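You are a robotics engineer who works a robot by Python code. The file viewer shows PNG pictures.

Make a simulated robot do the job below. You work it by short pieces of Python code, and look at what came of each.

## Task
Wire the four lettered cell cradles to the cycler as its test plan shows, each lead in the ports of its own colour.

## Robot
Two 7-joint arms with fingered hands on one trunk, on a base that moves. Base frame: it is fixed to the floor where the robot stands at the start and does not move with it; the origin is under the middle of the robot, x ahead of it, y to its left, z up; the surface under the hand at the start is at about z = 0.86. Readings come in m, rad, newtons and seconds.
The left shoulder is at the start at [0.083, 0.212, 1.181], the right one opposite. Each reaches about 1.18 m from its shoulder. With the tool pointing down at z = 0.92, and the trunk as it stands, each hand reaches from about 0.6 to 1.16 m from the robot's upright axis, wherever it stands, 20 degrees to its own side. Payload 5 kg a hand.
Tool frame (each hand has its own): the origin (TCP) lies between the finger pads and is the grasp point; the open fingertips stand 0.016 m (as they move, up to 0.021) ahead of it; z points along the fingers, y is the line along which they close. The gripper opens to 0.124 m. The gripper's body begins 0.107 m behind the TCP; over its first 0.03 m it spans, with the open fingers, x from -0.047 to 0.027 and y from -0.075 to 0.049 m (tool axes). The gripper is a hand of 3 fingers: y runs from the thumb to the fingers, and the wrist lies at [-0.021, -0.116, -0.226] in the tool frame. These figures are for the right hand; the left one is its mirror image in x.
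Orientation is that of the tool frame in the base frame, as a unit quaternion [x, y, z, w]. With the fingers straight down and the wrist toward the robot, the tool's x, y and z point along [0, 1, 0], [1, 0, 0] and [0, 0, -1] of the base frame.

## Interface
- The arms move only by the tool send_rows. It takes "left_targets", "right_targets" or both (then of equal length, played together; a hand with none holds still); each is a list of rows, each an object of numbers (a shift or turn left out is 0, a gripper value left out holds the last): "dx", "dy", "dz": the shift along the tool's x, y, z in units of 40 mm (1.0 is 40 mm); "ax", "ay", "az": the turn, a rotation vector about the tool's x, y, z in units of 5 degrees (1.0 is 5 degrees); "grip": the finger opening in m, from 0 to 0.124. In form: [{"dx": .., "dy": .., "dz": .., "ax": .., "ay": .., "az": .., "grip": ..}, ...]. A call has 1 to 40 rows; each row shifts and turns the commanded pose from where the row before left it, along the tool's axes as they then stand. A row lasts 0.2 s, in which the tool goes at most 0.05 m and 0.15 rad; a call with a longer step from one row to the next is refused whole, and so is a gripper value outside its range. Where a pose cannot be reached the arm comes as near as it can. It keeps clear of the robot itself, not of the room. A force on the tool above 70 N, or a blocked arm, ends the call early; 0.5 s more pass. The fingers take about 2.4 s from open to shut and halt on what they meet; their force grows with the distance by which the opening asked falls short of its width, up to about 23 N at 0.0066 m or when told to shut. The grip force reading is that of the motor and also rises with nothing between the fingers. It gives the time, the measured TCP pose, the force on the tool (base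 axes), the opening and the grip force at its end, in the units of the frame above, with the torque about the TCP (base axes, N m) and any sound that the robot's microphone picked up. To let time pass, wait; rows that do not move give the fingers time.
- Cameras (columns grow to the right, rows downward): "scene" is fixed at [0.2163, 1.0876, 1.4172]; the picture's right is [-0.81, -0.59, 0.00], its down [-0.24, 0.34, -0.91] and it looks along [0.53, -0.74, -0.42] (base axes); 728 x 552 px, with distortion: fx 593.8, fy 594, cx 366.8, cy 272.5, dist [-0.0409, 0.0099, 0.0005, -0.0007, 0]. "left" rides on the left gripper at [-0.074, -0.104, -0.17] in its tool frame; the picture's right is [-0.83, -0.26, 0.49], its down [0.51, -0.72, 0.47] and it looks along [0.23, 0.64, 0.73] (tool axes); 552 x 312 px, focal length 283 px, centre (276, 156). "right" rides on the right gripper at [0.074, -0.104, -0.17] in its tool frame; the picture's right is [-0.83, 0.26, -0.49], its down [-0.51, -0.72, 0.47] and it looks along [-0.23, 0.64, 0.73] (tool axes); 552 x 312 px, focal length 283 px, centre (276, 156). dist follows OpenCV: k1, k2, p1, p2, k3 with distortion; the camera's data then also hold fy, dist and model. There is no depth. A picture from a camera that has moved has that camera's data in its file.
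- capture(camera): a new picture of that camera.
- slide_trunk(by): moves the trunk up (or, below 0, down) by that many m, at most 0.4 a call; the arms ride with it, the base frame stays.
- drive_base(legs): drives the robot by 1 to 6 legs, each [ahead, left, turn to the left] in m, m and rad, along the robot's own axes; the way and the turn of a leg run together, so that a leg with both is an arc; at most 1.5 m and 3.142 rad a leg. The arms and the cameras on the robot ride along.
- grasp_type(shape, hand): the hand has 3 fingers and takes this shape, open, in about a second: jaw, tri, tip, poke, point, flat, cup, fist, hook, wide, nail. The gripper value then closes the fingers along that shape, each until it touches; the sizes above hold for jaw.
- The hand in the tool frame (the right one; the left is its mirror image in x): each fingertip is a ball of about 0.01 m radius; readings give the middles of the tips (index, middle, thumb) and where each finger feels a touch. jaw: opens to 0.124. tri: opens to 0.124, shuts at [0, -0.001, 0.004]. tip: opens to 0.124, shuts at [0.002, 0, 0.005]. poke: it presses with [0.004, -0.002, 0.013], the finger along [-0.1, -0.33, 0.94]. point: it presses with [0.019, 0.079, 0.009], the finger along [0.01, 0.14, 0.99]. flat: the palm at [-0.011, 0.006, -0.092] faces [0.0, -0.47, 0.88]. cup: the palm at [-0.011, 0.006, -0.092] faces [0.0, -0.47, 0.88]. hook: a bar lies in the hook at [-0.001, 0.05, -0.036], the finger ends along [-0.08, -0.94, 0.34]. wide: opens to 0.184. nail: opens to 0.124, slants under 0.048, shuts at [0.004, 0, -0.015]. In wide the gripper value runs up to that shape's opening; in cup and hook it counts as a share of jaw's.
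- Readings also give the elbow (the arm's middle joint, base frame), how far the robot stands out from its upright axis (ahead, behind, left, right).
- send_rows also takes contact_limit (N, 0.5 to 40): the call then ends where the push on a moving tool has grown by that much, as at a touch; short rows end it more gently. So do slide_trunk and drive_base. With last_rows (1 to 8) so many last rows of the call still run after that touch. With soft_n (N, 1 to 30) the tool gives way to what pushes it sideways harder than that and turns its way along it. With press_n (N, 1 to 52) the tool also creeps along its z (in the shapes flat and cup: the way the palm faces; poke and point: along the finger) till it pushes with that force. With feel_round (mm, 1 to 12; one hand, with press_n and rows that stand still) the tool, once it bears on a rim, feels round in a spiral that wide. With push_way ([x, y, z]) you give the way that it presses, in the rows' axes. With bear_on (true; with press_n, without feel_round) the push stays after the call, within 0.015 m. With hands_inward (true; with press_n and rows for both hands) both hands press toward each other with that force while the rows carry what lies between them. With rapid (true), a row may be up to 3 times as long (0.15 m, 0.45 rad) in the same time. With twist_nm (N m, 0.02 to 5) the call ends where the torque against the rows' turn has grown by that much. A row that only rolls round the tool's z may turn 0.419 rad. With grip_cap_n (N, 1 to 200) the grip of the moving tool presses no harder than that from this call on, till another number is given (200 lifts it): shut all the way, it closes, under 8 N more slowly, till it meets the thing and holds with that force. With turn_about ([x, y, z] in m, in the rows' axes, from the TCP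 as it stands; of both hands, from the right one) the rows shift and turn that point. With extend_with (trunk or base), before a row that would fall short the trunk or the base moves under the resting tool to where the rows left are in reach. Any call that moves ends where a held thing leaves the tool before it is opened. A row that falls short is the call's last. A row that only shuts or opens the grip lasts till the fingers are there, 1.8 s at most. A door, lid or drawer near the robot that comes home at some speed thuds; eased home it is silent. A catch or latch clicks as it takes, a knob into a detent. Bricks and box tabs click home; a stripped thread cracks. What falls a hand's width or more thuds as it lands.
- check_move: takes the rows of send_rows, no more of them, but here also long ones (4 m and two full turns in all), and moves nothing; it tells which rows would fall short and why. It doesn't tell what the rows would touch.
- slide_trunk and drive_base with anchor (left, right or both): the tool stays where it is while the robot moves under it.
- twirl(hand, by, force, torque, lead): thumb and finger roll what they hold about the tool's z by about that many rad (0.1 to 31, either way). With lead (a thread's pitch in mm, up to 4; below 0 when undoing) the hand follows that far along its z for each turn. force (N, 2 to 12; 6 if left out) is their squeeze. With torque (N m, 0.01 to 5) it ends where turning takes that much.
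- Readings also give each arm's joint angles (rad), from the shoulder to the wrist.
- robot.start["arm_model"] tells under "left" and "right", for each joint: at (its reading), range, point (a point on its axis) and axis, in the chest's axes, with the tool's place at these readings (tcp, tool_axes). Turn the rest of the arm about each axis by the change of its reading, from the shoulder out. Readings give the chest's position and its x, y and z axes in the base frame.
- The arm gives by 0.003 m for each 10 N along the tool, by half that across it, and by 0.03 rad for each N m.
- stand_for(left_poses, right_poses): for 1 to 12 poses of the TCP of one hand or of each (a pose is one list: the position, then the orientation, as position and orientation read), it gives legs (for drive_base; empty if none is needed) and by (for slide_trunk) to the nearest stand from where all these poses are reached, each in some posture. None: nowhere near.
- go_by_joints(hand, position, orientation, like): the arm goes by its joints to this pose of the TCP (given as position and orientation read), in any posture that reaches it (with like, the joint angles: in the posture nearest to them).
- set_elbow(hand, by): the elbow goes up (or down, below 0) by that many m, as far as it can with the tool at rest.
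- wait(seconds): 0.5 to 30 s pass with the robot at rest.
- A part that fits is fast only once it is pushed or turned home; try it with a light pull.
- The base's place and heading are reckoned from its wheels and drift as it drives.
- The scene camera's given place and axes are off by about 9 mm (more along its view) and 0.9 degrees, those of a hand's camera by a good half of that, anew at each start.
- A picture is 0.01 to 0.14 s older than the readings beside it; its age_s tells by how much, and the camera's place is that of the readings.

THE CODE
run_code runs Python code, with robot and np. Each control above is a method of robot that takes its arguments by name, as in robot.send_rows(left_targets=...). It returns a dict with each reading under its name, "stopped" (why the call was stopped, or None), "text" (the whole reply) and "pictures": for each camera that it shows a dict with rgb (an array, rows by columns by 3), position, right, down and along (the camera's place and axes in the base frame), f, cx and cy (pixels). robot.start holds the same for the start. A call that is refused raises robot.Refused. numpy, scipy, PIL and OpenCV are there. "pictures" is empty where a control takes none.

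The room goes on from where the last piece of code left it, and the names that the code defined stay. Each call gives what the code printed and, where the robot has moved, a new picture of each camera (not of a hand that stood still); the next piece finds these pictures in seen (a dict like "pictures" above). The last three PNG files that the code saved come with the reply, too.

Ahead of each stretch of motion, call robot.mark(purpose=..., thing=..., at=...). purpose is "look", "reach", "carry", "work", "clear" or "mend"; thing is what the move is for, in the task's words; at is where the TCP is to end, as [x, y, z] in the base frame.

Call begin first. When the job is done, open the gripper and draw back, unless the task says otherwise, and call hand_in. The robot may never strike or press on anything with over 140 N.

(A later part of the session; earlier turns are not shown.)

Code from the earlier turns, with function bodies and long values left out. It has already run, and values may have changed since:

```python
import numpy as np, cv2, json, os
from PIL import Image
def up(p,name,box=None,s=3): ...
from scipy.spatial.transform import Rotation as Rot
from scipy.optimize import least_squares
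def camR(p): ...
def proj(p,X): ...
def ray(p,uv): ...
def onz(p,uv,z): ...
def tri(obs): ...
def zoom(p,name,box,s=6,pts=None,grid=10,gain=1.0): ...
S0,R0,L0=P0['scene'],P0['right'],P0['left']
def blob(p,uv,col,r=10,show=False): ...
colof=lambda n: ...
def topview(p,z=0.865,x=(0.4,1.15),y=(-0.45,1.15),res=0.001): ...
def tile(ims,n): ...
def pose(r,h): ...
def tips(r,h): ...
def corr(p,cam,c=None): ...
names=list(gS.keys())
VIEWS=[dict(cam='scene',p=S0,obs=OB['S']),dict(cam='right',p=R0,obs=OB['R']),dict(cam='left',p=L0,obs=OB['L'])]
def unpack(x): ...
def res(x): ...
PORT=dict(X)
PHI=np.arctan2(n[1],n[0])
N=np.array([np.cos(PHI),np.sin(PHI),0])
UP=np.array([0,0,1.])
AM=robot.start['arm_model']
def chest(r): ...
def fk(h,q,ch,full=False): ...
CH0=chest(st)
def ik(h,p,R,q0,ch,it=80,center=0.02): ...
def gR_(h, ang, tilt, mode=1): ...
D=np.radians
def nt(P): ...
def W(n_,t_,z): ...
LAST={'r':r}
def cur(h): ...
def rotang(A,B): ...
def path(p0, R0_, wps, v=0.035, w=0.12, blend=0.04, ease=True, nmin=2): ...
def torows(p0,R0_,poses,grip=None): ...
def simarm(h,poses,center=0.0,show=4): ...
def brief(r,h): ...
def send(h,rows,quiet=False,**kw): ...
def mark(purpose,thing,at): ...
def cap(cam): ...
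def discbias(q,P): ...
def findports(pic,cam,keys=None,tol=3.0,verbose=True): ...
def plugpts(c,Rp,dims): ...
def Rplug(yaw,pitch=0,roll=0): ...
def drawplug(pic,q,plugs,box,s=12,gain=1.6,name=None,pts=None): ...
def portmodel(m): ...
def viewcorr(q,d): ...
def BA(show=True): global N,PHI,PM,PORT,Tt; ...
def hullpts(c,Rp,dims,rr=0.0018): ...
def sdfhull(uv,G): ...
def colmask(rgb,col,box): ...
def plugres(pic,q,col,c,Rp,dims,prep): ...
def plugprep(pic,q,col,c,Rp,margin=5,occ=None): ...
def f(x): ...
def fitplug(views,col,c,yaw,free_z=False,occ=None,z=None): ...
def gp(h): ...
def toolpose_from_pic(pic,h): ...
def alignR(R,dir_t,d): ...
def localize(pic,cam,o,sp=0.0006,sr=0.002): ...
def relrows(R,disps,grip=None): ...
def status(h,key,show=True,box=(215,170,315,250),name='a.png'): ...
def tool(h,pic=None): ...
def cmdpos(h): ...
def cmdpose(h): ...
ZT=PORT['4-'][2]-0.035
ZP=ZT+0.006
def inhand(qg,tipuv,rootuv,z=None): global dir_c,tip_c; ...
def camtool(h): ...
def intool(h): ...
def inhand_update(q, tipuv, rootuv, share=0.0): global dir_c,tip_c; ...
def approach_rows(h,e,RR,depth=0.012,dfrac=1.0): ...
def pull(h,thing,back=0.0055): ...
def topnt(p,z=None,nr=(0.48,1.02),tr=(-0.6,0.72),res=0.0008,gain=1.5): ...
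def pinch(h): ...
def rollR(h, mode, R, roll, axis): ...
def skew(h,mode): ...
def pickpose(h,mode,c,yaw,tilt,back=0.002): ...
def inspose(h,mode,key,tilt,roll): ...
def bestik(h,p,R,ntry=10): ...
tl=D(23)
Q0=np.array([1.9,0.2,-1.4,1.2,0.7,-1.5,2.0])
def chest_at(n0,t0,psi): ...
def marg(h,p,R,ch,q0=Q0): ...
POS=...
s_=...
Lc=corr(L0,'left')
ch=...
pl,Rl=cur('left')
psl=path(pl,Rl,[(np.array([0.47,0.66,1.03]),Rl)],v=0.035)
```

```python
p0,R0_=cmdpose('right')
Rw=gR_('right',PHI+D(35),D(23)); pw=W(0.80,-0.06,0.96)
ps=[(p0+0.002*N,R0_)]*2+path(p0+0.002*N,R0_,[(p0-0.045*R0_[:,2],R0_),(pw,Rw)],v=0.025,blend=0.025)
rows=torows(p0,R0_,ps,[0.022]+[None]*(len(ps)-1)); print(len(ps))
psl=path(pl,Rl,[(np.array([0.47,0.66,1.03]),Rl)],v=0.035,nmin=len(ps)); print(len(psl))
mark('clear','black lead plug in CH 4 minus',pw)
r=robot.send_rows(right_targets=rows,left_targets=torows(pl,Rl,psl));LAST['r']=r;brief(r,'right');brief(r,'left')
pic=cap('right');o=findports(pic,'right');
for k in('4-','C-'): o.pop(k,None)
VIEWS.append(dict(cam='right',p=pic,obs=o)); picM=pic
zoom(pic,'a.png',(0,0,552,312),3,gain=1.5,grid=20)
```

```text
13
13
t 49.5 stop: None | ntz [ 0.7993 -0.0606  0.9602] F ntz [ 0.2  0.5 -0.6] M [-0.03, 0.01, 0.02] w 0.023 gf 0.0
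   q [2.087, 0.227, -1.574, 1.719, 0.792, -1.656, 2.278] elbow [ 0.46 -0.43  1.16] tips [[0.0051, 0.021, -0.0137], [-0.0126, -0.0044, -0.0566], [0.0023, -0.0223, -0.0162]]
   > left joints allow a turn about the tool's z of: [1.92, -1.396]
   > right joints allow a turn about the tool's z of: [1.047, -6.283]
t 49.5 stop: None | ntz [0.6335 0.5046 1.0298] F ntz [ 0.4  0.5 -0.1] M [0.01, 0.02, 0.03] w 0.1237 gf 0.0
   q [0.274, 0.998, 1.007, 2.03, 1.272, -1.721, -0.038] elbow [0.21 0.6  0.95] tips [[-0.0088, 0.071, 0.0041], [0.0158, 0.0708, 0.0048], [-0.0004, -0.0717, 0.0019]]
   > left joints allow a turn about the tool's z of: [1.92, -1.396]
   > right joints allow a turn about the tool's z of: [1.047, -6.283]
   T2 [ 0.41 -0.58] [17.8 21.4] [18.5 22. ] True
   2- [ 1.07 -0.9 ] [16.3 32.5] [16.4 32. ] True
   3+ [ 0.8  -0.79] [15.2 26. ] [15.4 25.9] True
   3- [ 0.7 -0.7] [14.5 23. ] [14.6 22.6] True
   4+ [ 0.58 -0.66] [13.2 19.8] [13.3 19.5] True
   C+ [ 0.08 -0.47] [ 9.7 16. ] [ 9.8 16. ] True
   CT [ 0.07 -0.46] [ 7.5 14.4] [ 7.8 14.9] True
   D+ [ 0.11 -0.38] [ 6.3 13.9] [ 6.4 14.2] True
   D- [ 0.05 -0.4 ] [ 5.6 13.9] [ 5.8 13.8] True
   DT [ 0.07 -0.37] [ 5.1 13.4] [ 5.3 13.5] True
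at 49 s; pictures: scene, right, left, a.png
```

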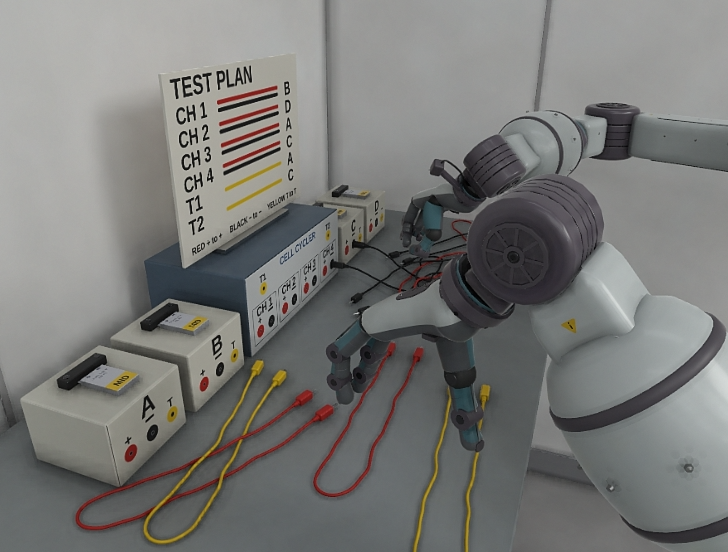

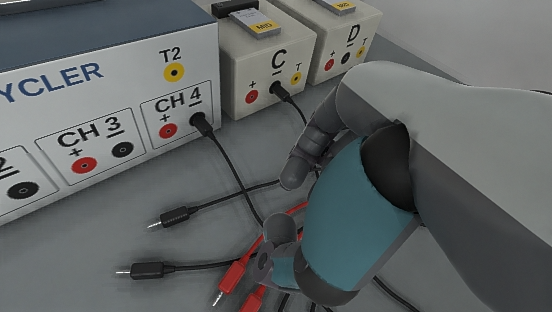

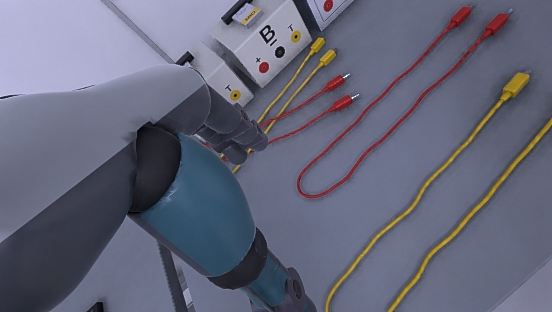

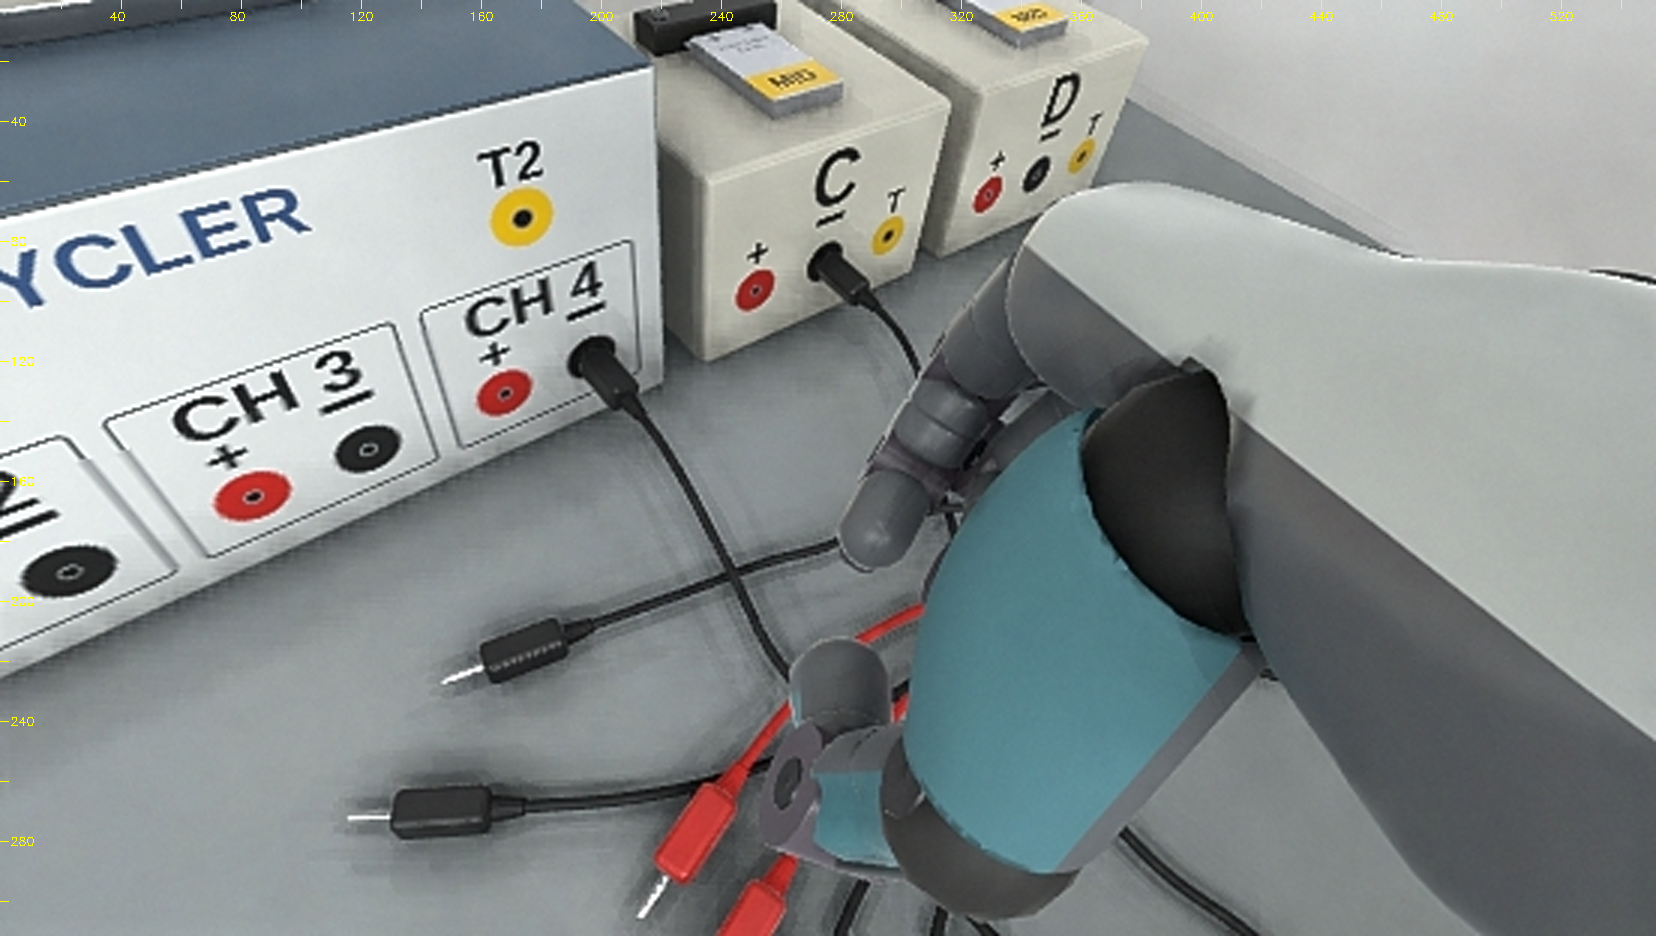

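```python
lp=seen['left'];o=findports(lp,'left');VIEWS.append(dict(cam='left',p=lp,obs=o));BA()
ql=corr(lp,'left')
zoom(lp,'a.png',(0,200,280,312),6,gain=1.6)
for uv in [(95,305),(162,247),(175,311),(190,300),(60,311)]: print(uv,nt(onz(ql,uv,ZT)),nt(onz(ql,uv,ZT+0.1)))
for uv in [(300,311),(400,311),(360,290)]: print(uv,nt(onz(corr(L0,'left'),uv,ZT)))
zoom(L0,'b.png',(0,200,330,312),5,gain=1.3)
```

```text
AT [ 0.41 -0.34] [ 9.4 11. ] [ 9.9 11.5] True
   B+ [ 0.38 -0.37] [ 9.5 11.6] [ 9.8 11.8] True
   B- [ 0.4  -0.36] [ 9.4 12. ] [ 9.6 12.2] True
   BT [ 0.45 -0.32] [ 8.9 12.1] [ 9.4 12.5] True
cost 20.4 phi 16.03
{'scene': array([ 0.0036,  0.005 , -0.0032,  0.0003, -0.0036, -0.0113]), 'left': array([ 0.0008,  0.0018, -0.0036, -0.0031,  0.0064, -0.0006]), 'right': array([ 0.0014,  0.002 , -0.0026, -0.0031, -0.0017,  0.0059])}
[ 0.2798  0.8963  0.9694  0.8961  0.9802  0.0661  0.0899  0.0379  0.1351  0.0419  0.9803  0.5057  0.9803  0.3457  0.9803 -0.2141  0.9803 -0.374 ] [0.0021 0.0014 0.0013 0.0014 0.0007 0.0017]
view corr mm/mrad [[ 0.1  0.1  0.1 -0.2 -0.4  0.3]
 [ 0.  -0.9  0.1 -1.6 -0.2 -0.7]
 [-0.4  0.2  0.1  0.3  0.5  0. ]
 [-0.   0.1  0.   0.3  0.   0.5]]
(95, 305) [0.8619 0.9046 0.8618] [0.7584 0.775  0.9618]
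(162, 247) [0.8514 0.7379 0.8618] [0.751  0.6572 0.9618]
(175, 311) [0.7362 0.7455 0.8618] [0.6696 0.6626 0.9618]
(190, 300) [0.7324 0.716  0.8618] [0.6669 0.6418 0.9618]
(60, 311) [0.9171 0.9978 0.8618] [0.7974 0.8408 0.9618]
(300, 311) [0.7106 0.6647 0.8618]
(400, 311) [0.601  0.5119 0.8618]
(360, 290) [0.6663 0.5438 0.8618]
at 49 s; pictures: a.png, b.png
```

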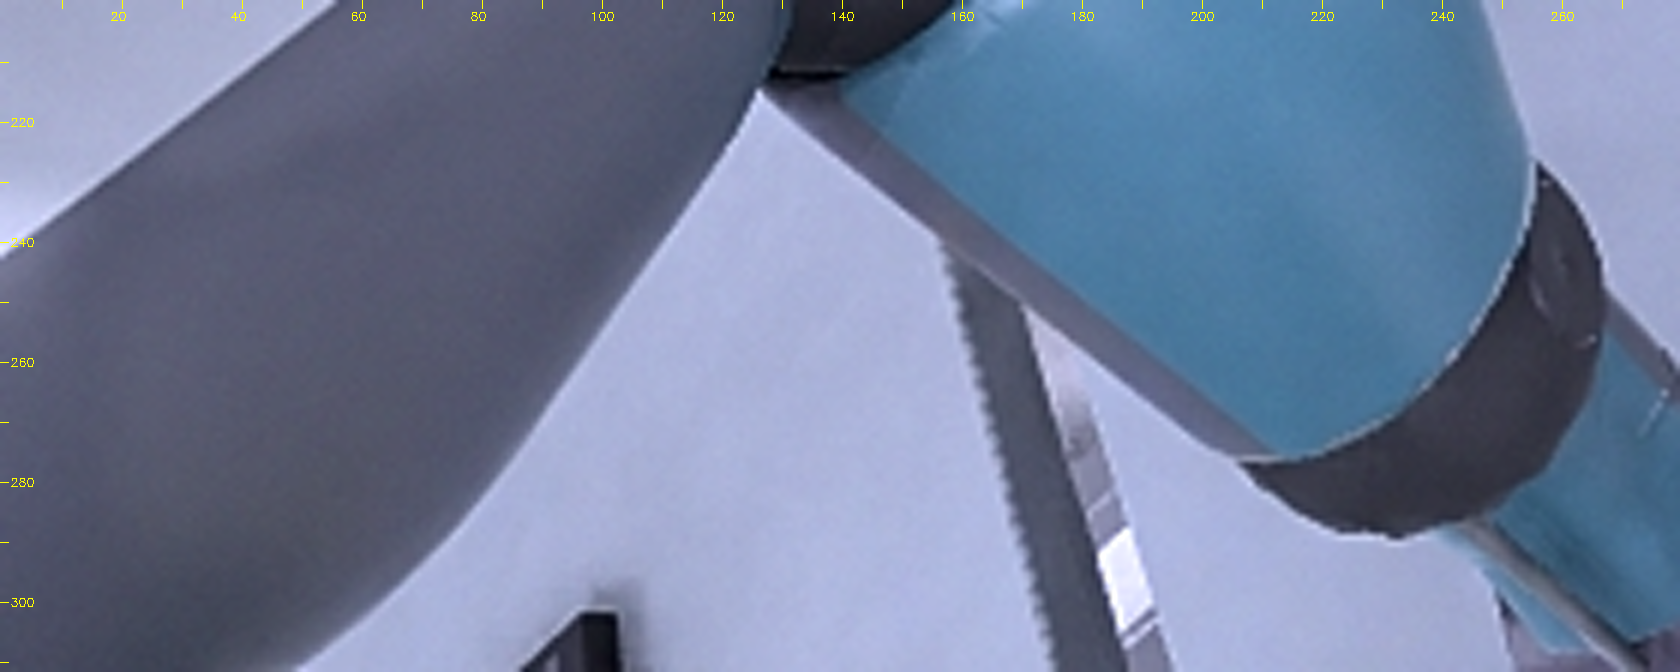

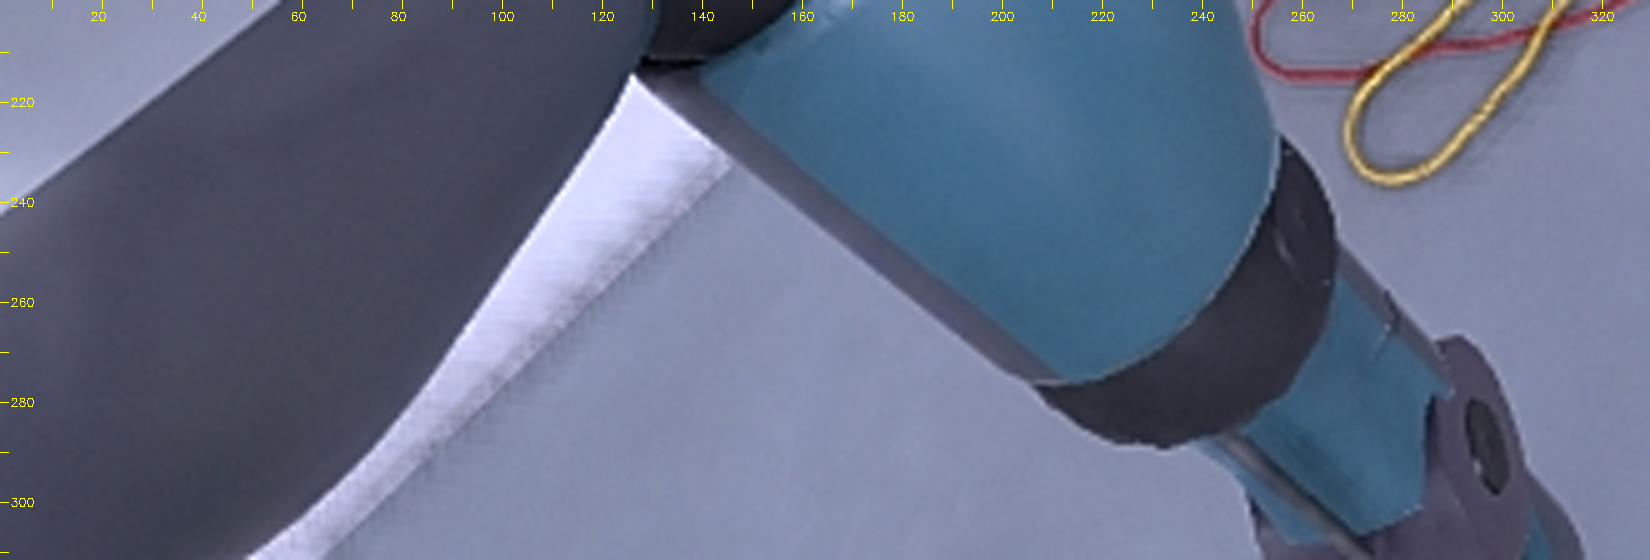

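```python
ZT=PORT['4-'][2]-0.035; ZP=ZT+0.006
pl,Rl=cur('left')
for ang in (110,95,80):
    Rt=Rot.from_euler('z',D(ang)).as_matrix()@Rl; pt=W(0.58,0.62,1.08)
    psl=path(pl,Rl,[(pt,Rt)],v=0.035,w=0.14); rows=torows(pl,Rl,psl)
    tx=robot.check_move(left_targets=rows)['text']; print(ang,tx)
    if tx.startswith('every'): break
simarm('left',psl,0.01)
mark('look','the way to the left of the bench',pt)
r=send('left',rows)
lp=cap('left');zoom(lp,'a.png',(0,0,552,312),3,gain=1.3,grid=20)
```

```text
110 every row is in reach
left fingertips at the last pose, as now bent (base frame): [[0.371, 0.825, 1.078], [0.347, 0.817, 1.077], [0.411, 0.688, 1.079]]
0 [ 0.19  1.02  1.05  2.04  1.28 -1.67  0.02] 0.0 0.0 elbow [0.2  0.61 0.96]
4 [-0.1   1.08  1.22  2.13  1.09 -1.66  0.52] 0.0 0.0 elbow [0.16 0.63 1.01]
8 [-0.31  1.16  1.35  2.16  0.94 -1.83  1.05] 0.0 0.0 elbow [0.15 0.65 1.07]
12 [-0.55  1.25  1.5   2.09  0.92 -2.    1.55] 0.017 0.068 elbow [0.17 0.66 1.12]
15 [-0.8   1.3   1.69  2.02  1.   -2.    1.81] 0.041 0.162 elbow [0.18 0.66 1.16]
t 53.5 stop: None | ntz [0.5823 0.6187 1.0789] F ntz [ 0.2  0.1 -0.3] M [-0.01, -0.01, -0.02] w 0.1237 gf 0.0
   q [-1.145, 1.257, 1.95, 2.032, 1.091, -2.014, 1.836] elbow [0.16 0.66 1.21] tips [[-0.0088, 0.071, 0.0041], [0.0158, 0.0708, 0.0048], [-0.0004, -0.0717, 0.0019]]
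   > left joints allow a turn about the tool's z of: [3.491, 0.0]
at 53 s; pictures: scene, left, a.png
```

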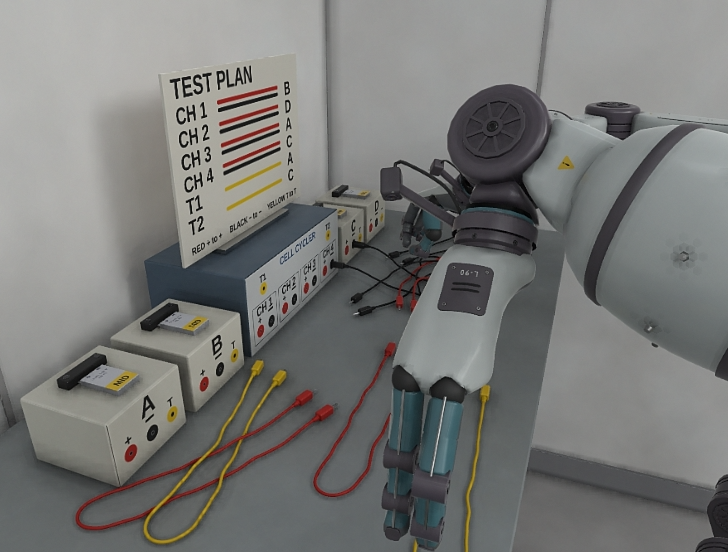

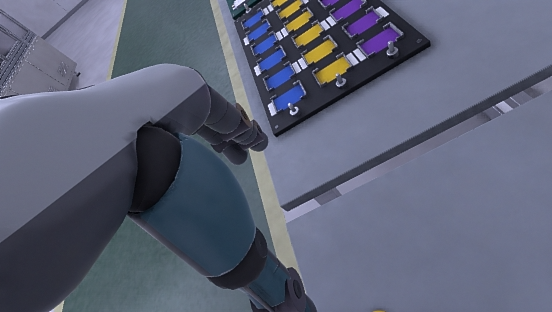

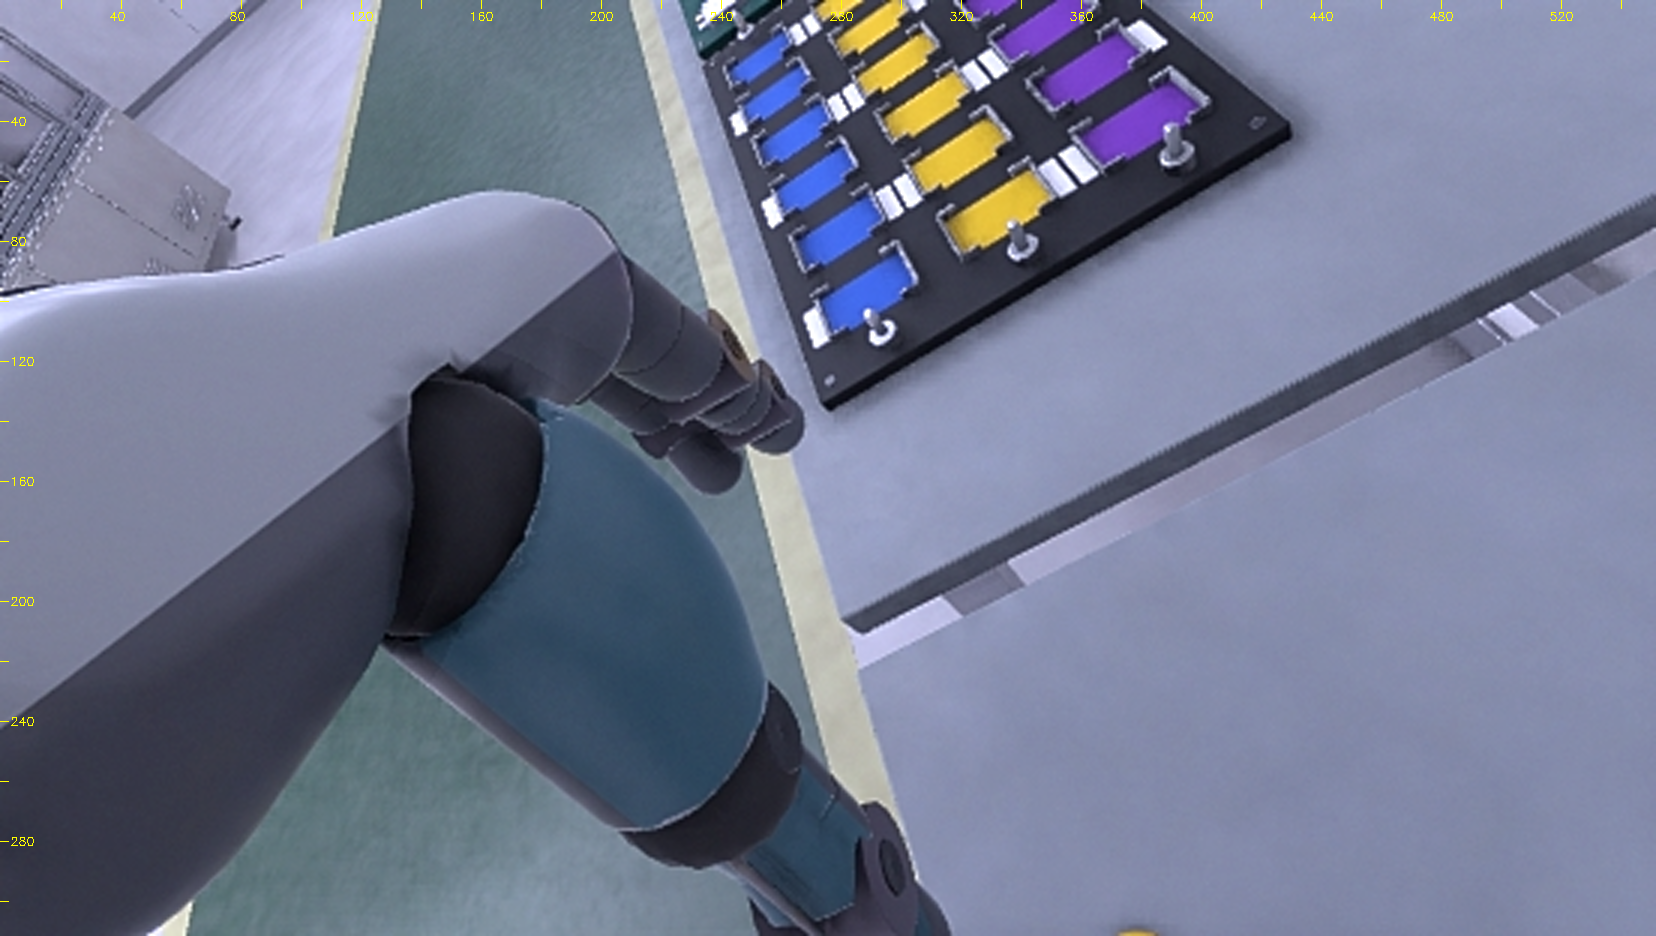

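```python
def baseleg(target_xy,turn):
    x,y,th=LAST['r']['robot x, y, heading']
    d=np.array(target_xy[:2])-[x,y]; a=-(th+turn/2); k=1 if abs(turn)<1e-6 else (turn/2)/np.sin(turn/2)
    return [float(k*(np.cos(a)*d[0]-np.sin(a)*d[1])),float(k*(np.sin(a)*d[0]+np.cos(a)*d[1])),float(turn)]
leg=baseleg(W(0.06,0.47,0),0.055);print(leg)
mark('reach','red lead plug (base to the left for reach)',cur('right')[0])
r=robot.drive_base(legs=[leg],anchor='right');LAST['r']=r;brief(r,'right');print(r['robot x, y, heading'],nt(np.r_[r['robot x, y, heading'][:2],0]),r['chest position'])
pic=cap('right');q=corr(pic,'right')
zoom(pic,'a.png',(0,0,552,312),3,gain=1.5,grid=20,pts=proj(q,np.array([PORT[k] for k in names])))
```

```text
[-0.05924974171397393, 0.4707053173792837, 0.055]
t 63.4 stop: None | ntz [ 0.7942 -0.0733  0.9592] F ntz [0.6 0.  0.1] M [0.0, 0.0, -0.01] w 0.023 gf 0.0
   q [2.08, 1.105, -1.569, 1.84, 0.878, -1.171, 1.751] elbow [ 0.23 -0.23  1.17] tips [[0.0051, 0.021, -0.0137], [-0.0126, -0.0044, -0.0566], [0.0023, -0.0223, -0.0162]]
[-0.0719, 0.4553, 0.054] [0.0566 0.4575 0.    ] [-0.0073, 0.4591, 1.1918]
at 63 s; pictures: scene, right, left, a.png
```

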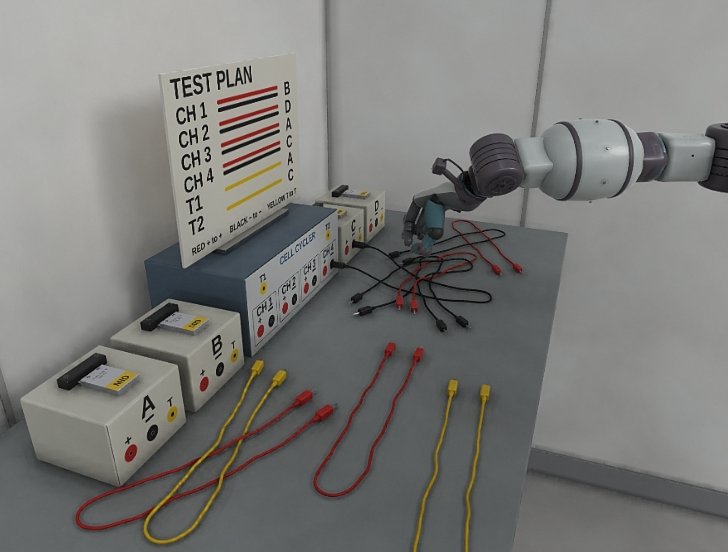

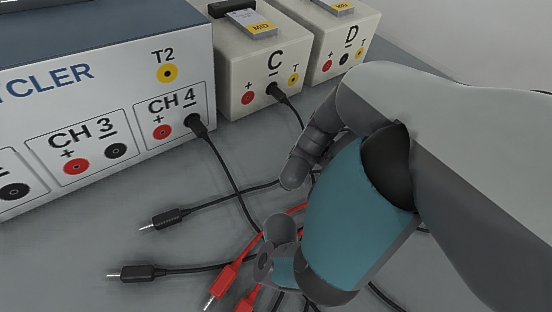

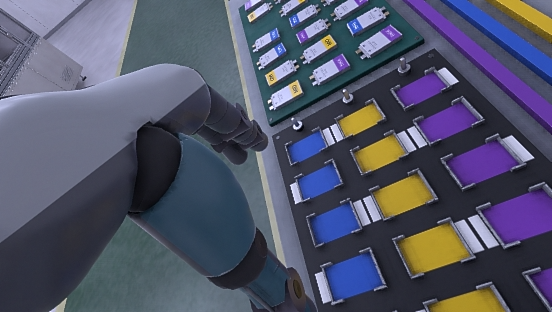

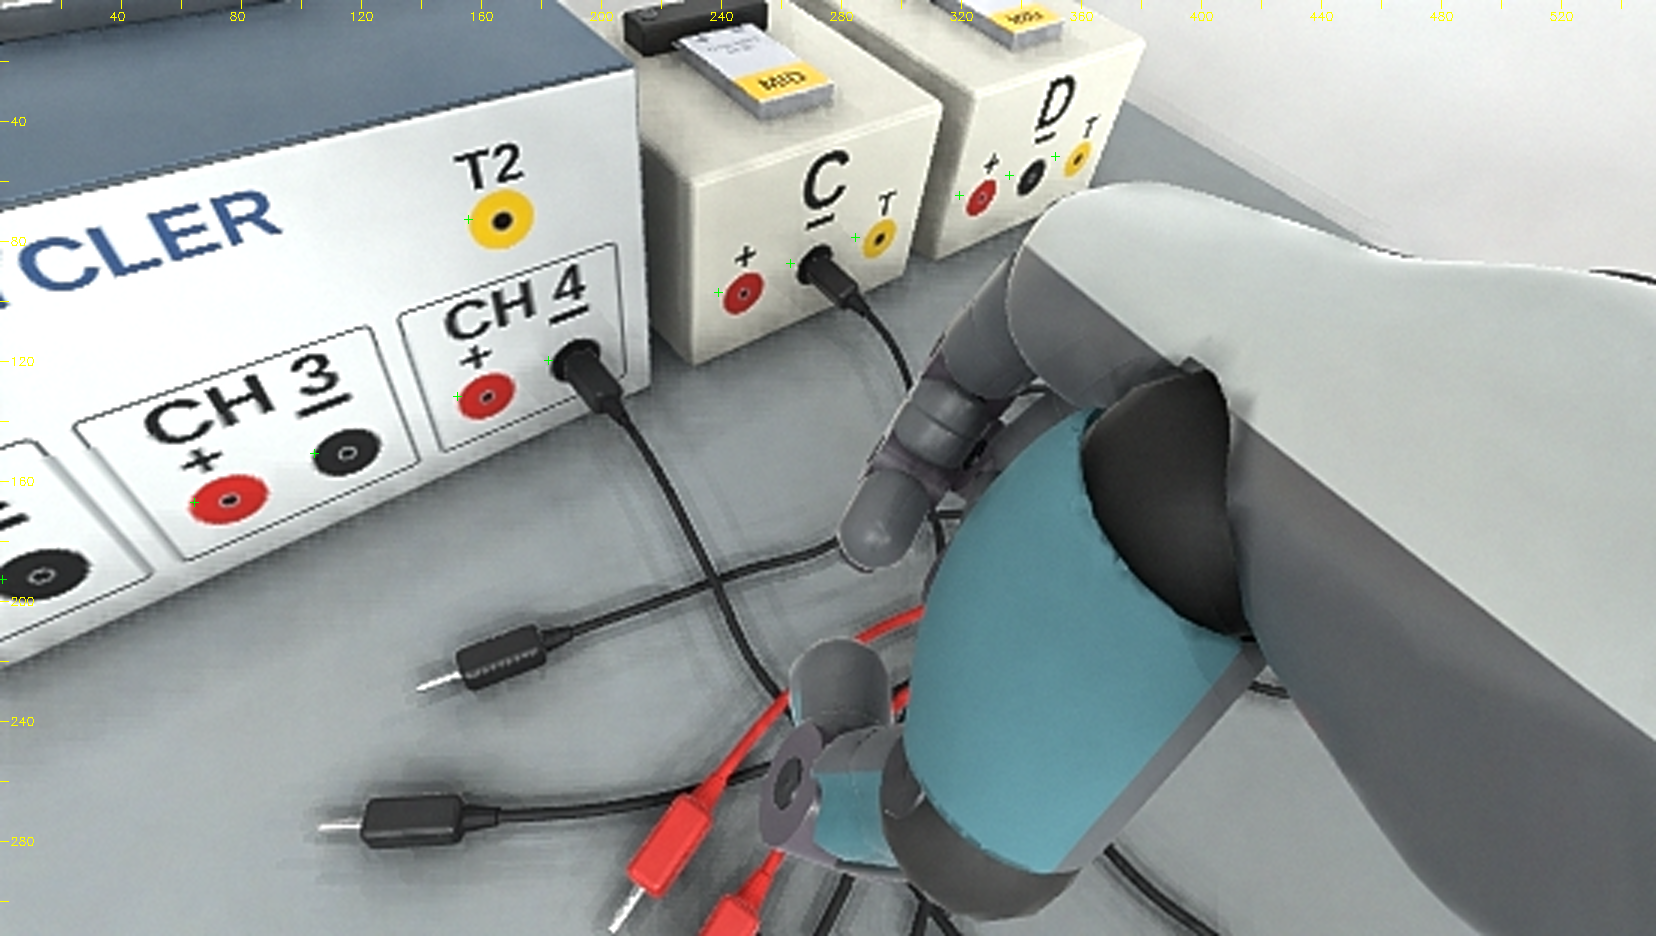

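```python
G=np.zeros(4)  # yaw, dx, dy, dz : world = Rz*odo + d
def Gmat(g=None):
    g=G if g is None else g; return Rot.from_euler('z',g[0]).as_matrix(),np.array(g[1:4])
def toworld(pic,g=None):
    R,t=Gmat(g); raw=pic.get('raw',pic); q=dict(raw); q['raw']=raw
    q['position']=R@raw['position']+t
    for k in('right','down','along'): q[k]=R@raw[k]
    return q
def cap(cam):
    p=robot.capture(camera=cam)['pictures'][cam]
    return p if cam=='scene' else toworld(p)
def pose(r,h):
    R,t=Gmat(); return R@np.array(r[h+'_position'])+t,R@Rot.from_quat(r[h+'_orientation']).as_matrix()
def chest(r):
    R,t=Gmat(); return R@np.array(r['chest position'])+t,R@np.array(r['chest axes']).T
def cmdpos(h):
    t=robot.check_move(**{h+'_targets':[{}]})['text']
    l=[x for x in t.split('\n') if 'fingertips at the last pose' in x][0]
    Rg_,tg=Gmat(); F=np.array(json.loads(l.split(': ')[-1]))@Rg_.T+tg; p,R=cur(h)
    return (F-np.array(LAST['r'][h+'_fingertips'])@R.T).mean(0)
def mark(purpose,thing,at):
    R,t=Gmat(); robot.mark(purpose=purpose,thing=thing,at=[round(float(v),4) for v in R.T@(np.array(at)-t)])
SV=[]; FILLED={'4-','C-'}
def register(pic,cam,o,show=True):
    global G
    o={k:v for k,v in o.items() if k not in FILLED}
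    if len(o)>=2: SV.append((cam,pic,o))
    def res(x):
        dv=x[4:].reshape(-1,6); r=[(dv/np.array([.0005]*3+[.0012]*3)).ravel(),[x[3]/0.001]]
        for (cm,p,ob),d in zip(SV,dv):
            q=viewcorr(corr(toworld(p,x[:4]),cm),d); ks=list(ob)
            r.append(((proj(q,np.array([PORT[k] for k in ks]))-np.array([ob[k] for k in ks]))/0.2).ravel())
        return np.concatenate(r)
    s=least_squares(res,np.r_[G,np.zeros(6*len(SV))],x_scale=0.002,loss='soft_l1'); G=s.x[:4]
    if show: print('G mrad/mm',(G*1000).round(1),'cost',round(s.cost,1),'views',len(SV))
    return toworld(pic)
g={'T2':(501,220),'3+':(229,499),'3-':(347,453),'4+':(486,397),'C+':(743,293),'CT':(878,239),'D+':(981,198),'D-':(1031,177),'DT':(1077,159)}
pic=register(pic,'right',{k:(np.array(v)+.5)/3-.5 for k,v in g.items()})
o=findports(pic,'right'); SV.clear(); pic=register(pic,'right',o)
def look(h,reg=True):
    pic=cap(h); o={k:v for k,v in findports(pic,h,keys=[k for k in names if k not in FILLED],verbose=False).items()}
    if reg and len(o)>=3:
        pic=register(pic,h,o); 
        if len(SV)>8: SV.pop(0)
    q,d=localize(pic,h,o); print('ports',list(o),'loc',(d*1000).round(1))
    return pic,q
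q,d=localize(pic,'right',{k:v for k,v in o.items() if k not in FILLED})
sp=cap('scene');Sc=corr(sp,'scene')
cA,yA=fitplug([(pic,q),(sp,Sc)],'r',onz(q,(223,282),ZP+0.003),PHI+D(105),free_z=True);print(nt(cA),np.degrees(yA-PHI),ZP)
cB,yB=fitplug([(sp,Sc),(pic,q)],'r',onz(Sc,(413.5,305),ZP+0.003),PHI+D(105),free_z=True);print(nt(cB),np.degrees(yB-PHI))
drawplug(pic,q,[(cA,Rplug(yA)),(cB,Rplug(yB))],(190,240,280,312),12,gain=1.3,name='a.png')
Image.fromarray(topnt(Sc,nr=(0.55,1.0),tr=(-0.6,0.2),res=0.0005)).save('b.png')
```

```text
G mrad/mm [ 9.4  5.2  0.8 -0. ] cost 3.9 views 1
   T2 [ 0.51 -0.2 ] [18.2 21.8] [19.  22.3] True
   3+ [ 0.73 -0.05] [15.4 26.7] [15.5 26.4] True
   3- [ 0.71 -0.09] [14.7 23.6] [14.7 23.1] True
   4+ [ 0.69 -0.14] [13.5 20.1] [13.5 19.8] True
   C+ [ 0.35 -0.19] [10.  16.4] [10.1 16.1] True
   CT [ 0.37 -0.26] [ 7.7 14.6] [ 8. 15.] True
   D+ [ 0.32 -0.2 ] [ 6.4 14.1] [ 6.6 14.2] True
   D- [ 0.35 -0.34] [ 5.7 14. ] [ 6.  13.9] True
   DT [ 0.36 -0.31] [ 5.2 13.4] [ 5.4 13.6] True
G mrad/mm [ 8.6  5.2  2.1 -0.1] cost 0.8 views 1
[ 0.8048 -0.0198  0.8715] 108.58240465381503 0.8672801633781657
[ 0.7735 -0.0147  0.8708] 107.84885169016559
at 63 s; pictures: a.png, b.png
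```

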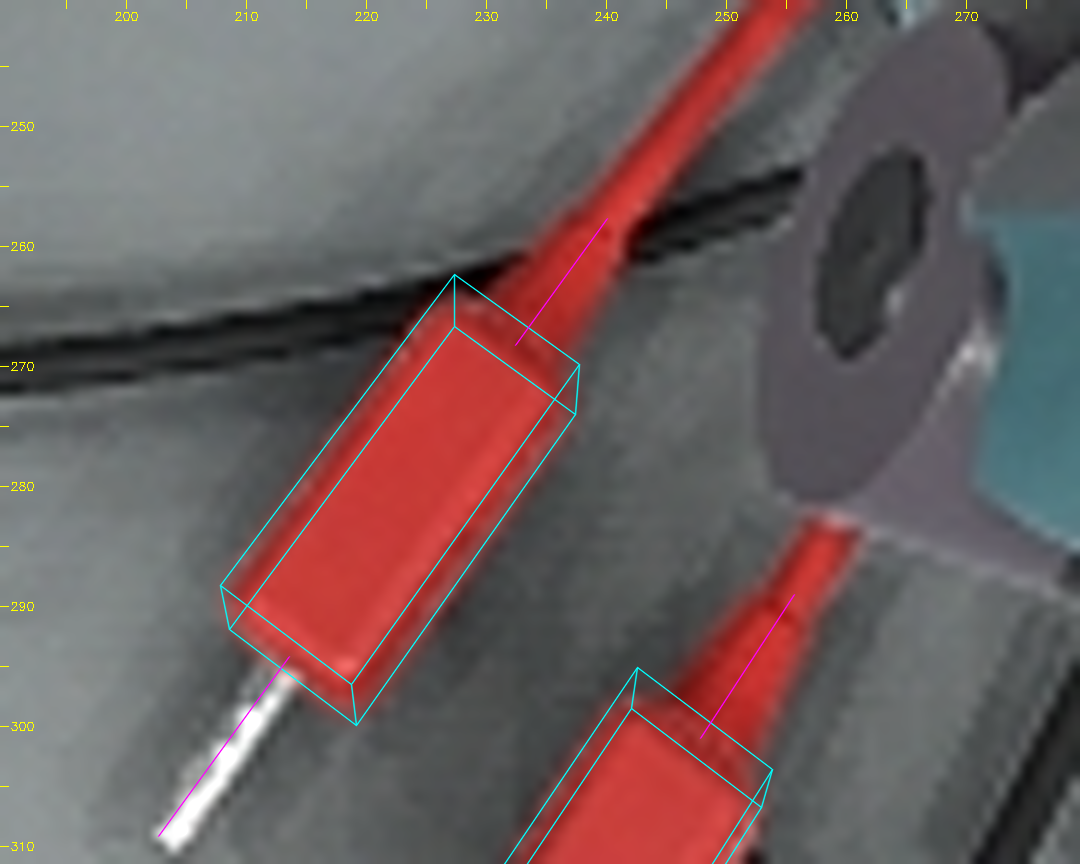

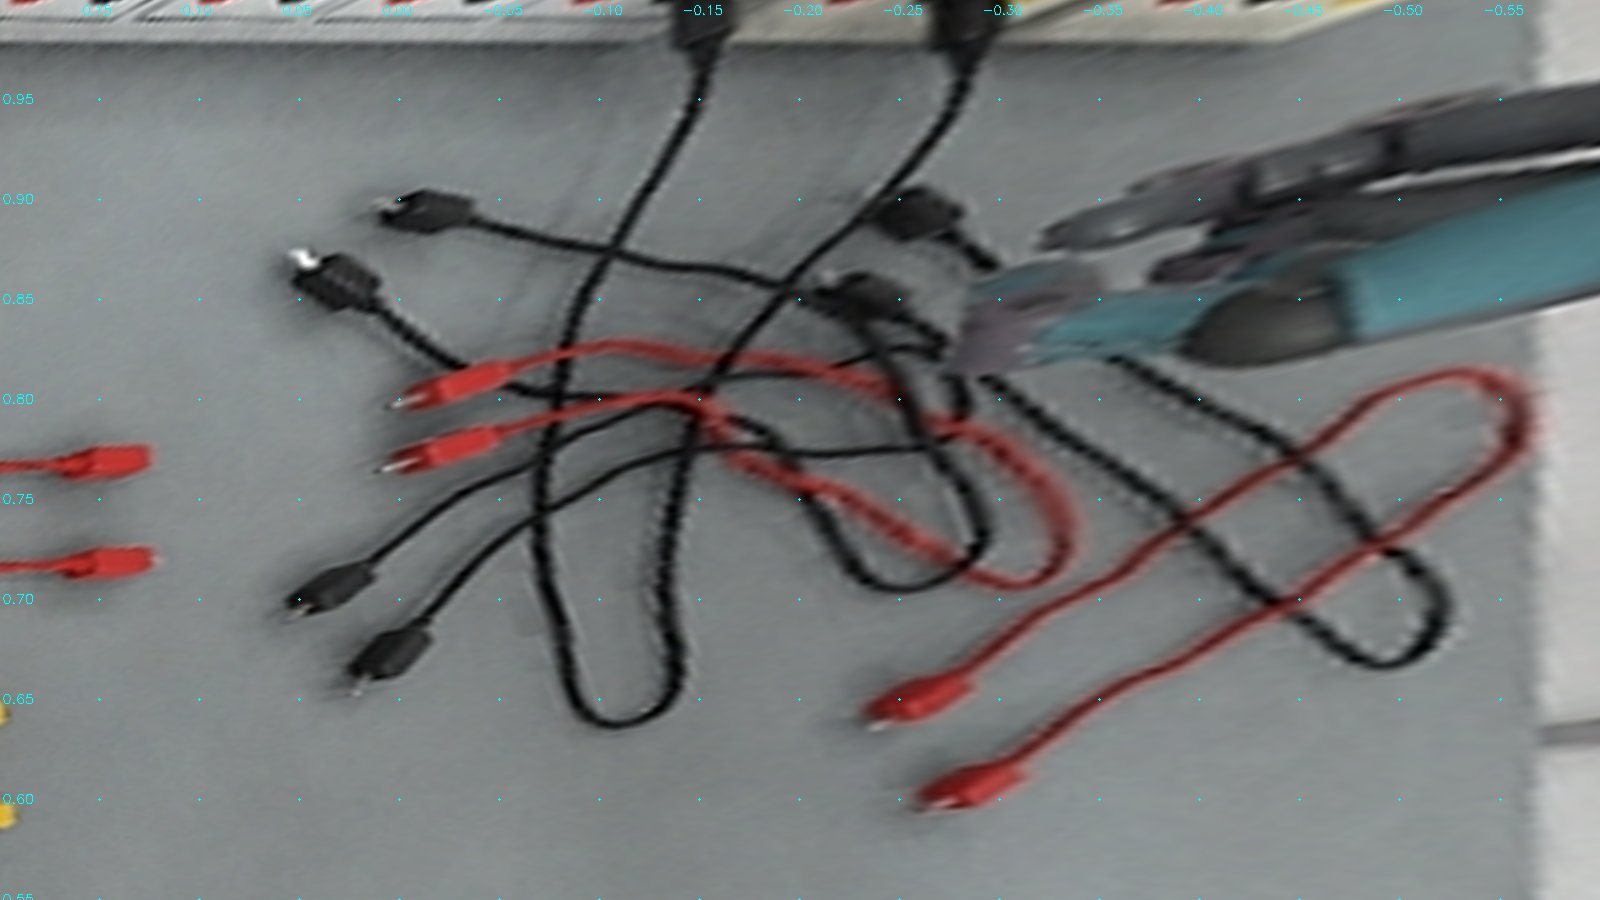

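```python
def unit(a): return np.array([np.cos(a),np.sin(a),0.])
def go(h,wps,grip=None,v=0.035,w=0.12,blend=0.04,pre=0,check=True,show=False,**kw):
    p0,R0_=cmdpose(h)
    ps=[(p0,R0_)]*pre+path(p0,R0_,wps,v=v,w=w,blend=blend)
    rows=torows(p0,R0_,ps,None if grip is None else [grip]+[None]*(len(ps)-1))
    if check:
        tx=robot.check_move(**{h+'_targets':rows})['text']
        if not tx.startswith('every'): print(tx); raise RuntimeError('reach')
    if show: simarm(h,ps,0.01)
    return send(h,rows,**kw)
pd=unit(yB); side=np.cross(pd,UP)  # toward the index (right hand)
print(nt(side))
Rn=rollR('right',1,gR_('right',yB,D(20)),D(6),pd)
gap=(cA+cB)/2+0.002*pd; gap[2]=ZT+0.012
hov=gap-Rn@np.array([0.001,0.038,0.003])+0.04*UP-0.012*pd
mark('reach','red lead plug',cB)
r=go('right',[(hov,Rn)],grip=0.056,w=0.13)
pic,q=look('right')
drawplug(pic,q,[(cA,Rplug(yA)),(cB,Rplug(yB))],(170,110,350,312),6,gain=1.5,name='a.png',pts=proj(q,tips(r,'right')))
```

```text
[ 0.9519  0.3065 -0.    ]
t 66.2 stop: None | ntz [ 0.7574 -0.041   0.9193] F ntz [-0.1 -0.1  0.4] M [0.0, 0.03, 0.01] w 0.0559 gf 0.0
   q [1.979, 1.072, -1.477, 1.496, 1.895, -1.03, -0.089] elbow [ 0.25 -0.22  1.15] tips [[0.0015, 0.038, -0.0081], [-0.0126, -0.0044, -0.0566], [0.0017, -0.0394, -0.0093]]
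   > right joints allow a turn about the tool's z of: [3.142, -1.571]
G mrad/mm [ 7.7  5.2  2.6 -0. ] cost 6.4 views 2
ports ['T2', '2+', '2-', '3+', '3-'] loc [ 0.1 -0.2  0.1  1.2 -0.3 -1.4]
at 66 s; pictures: scene, right, a.png
```

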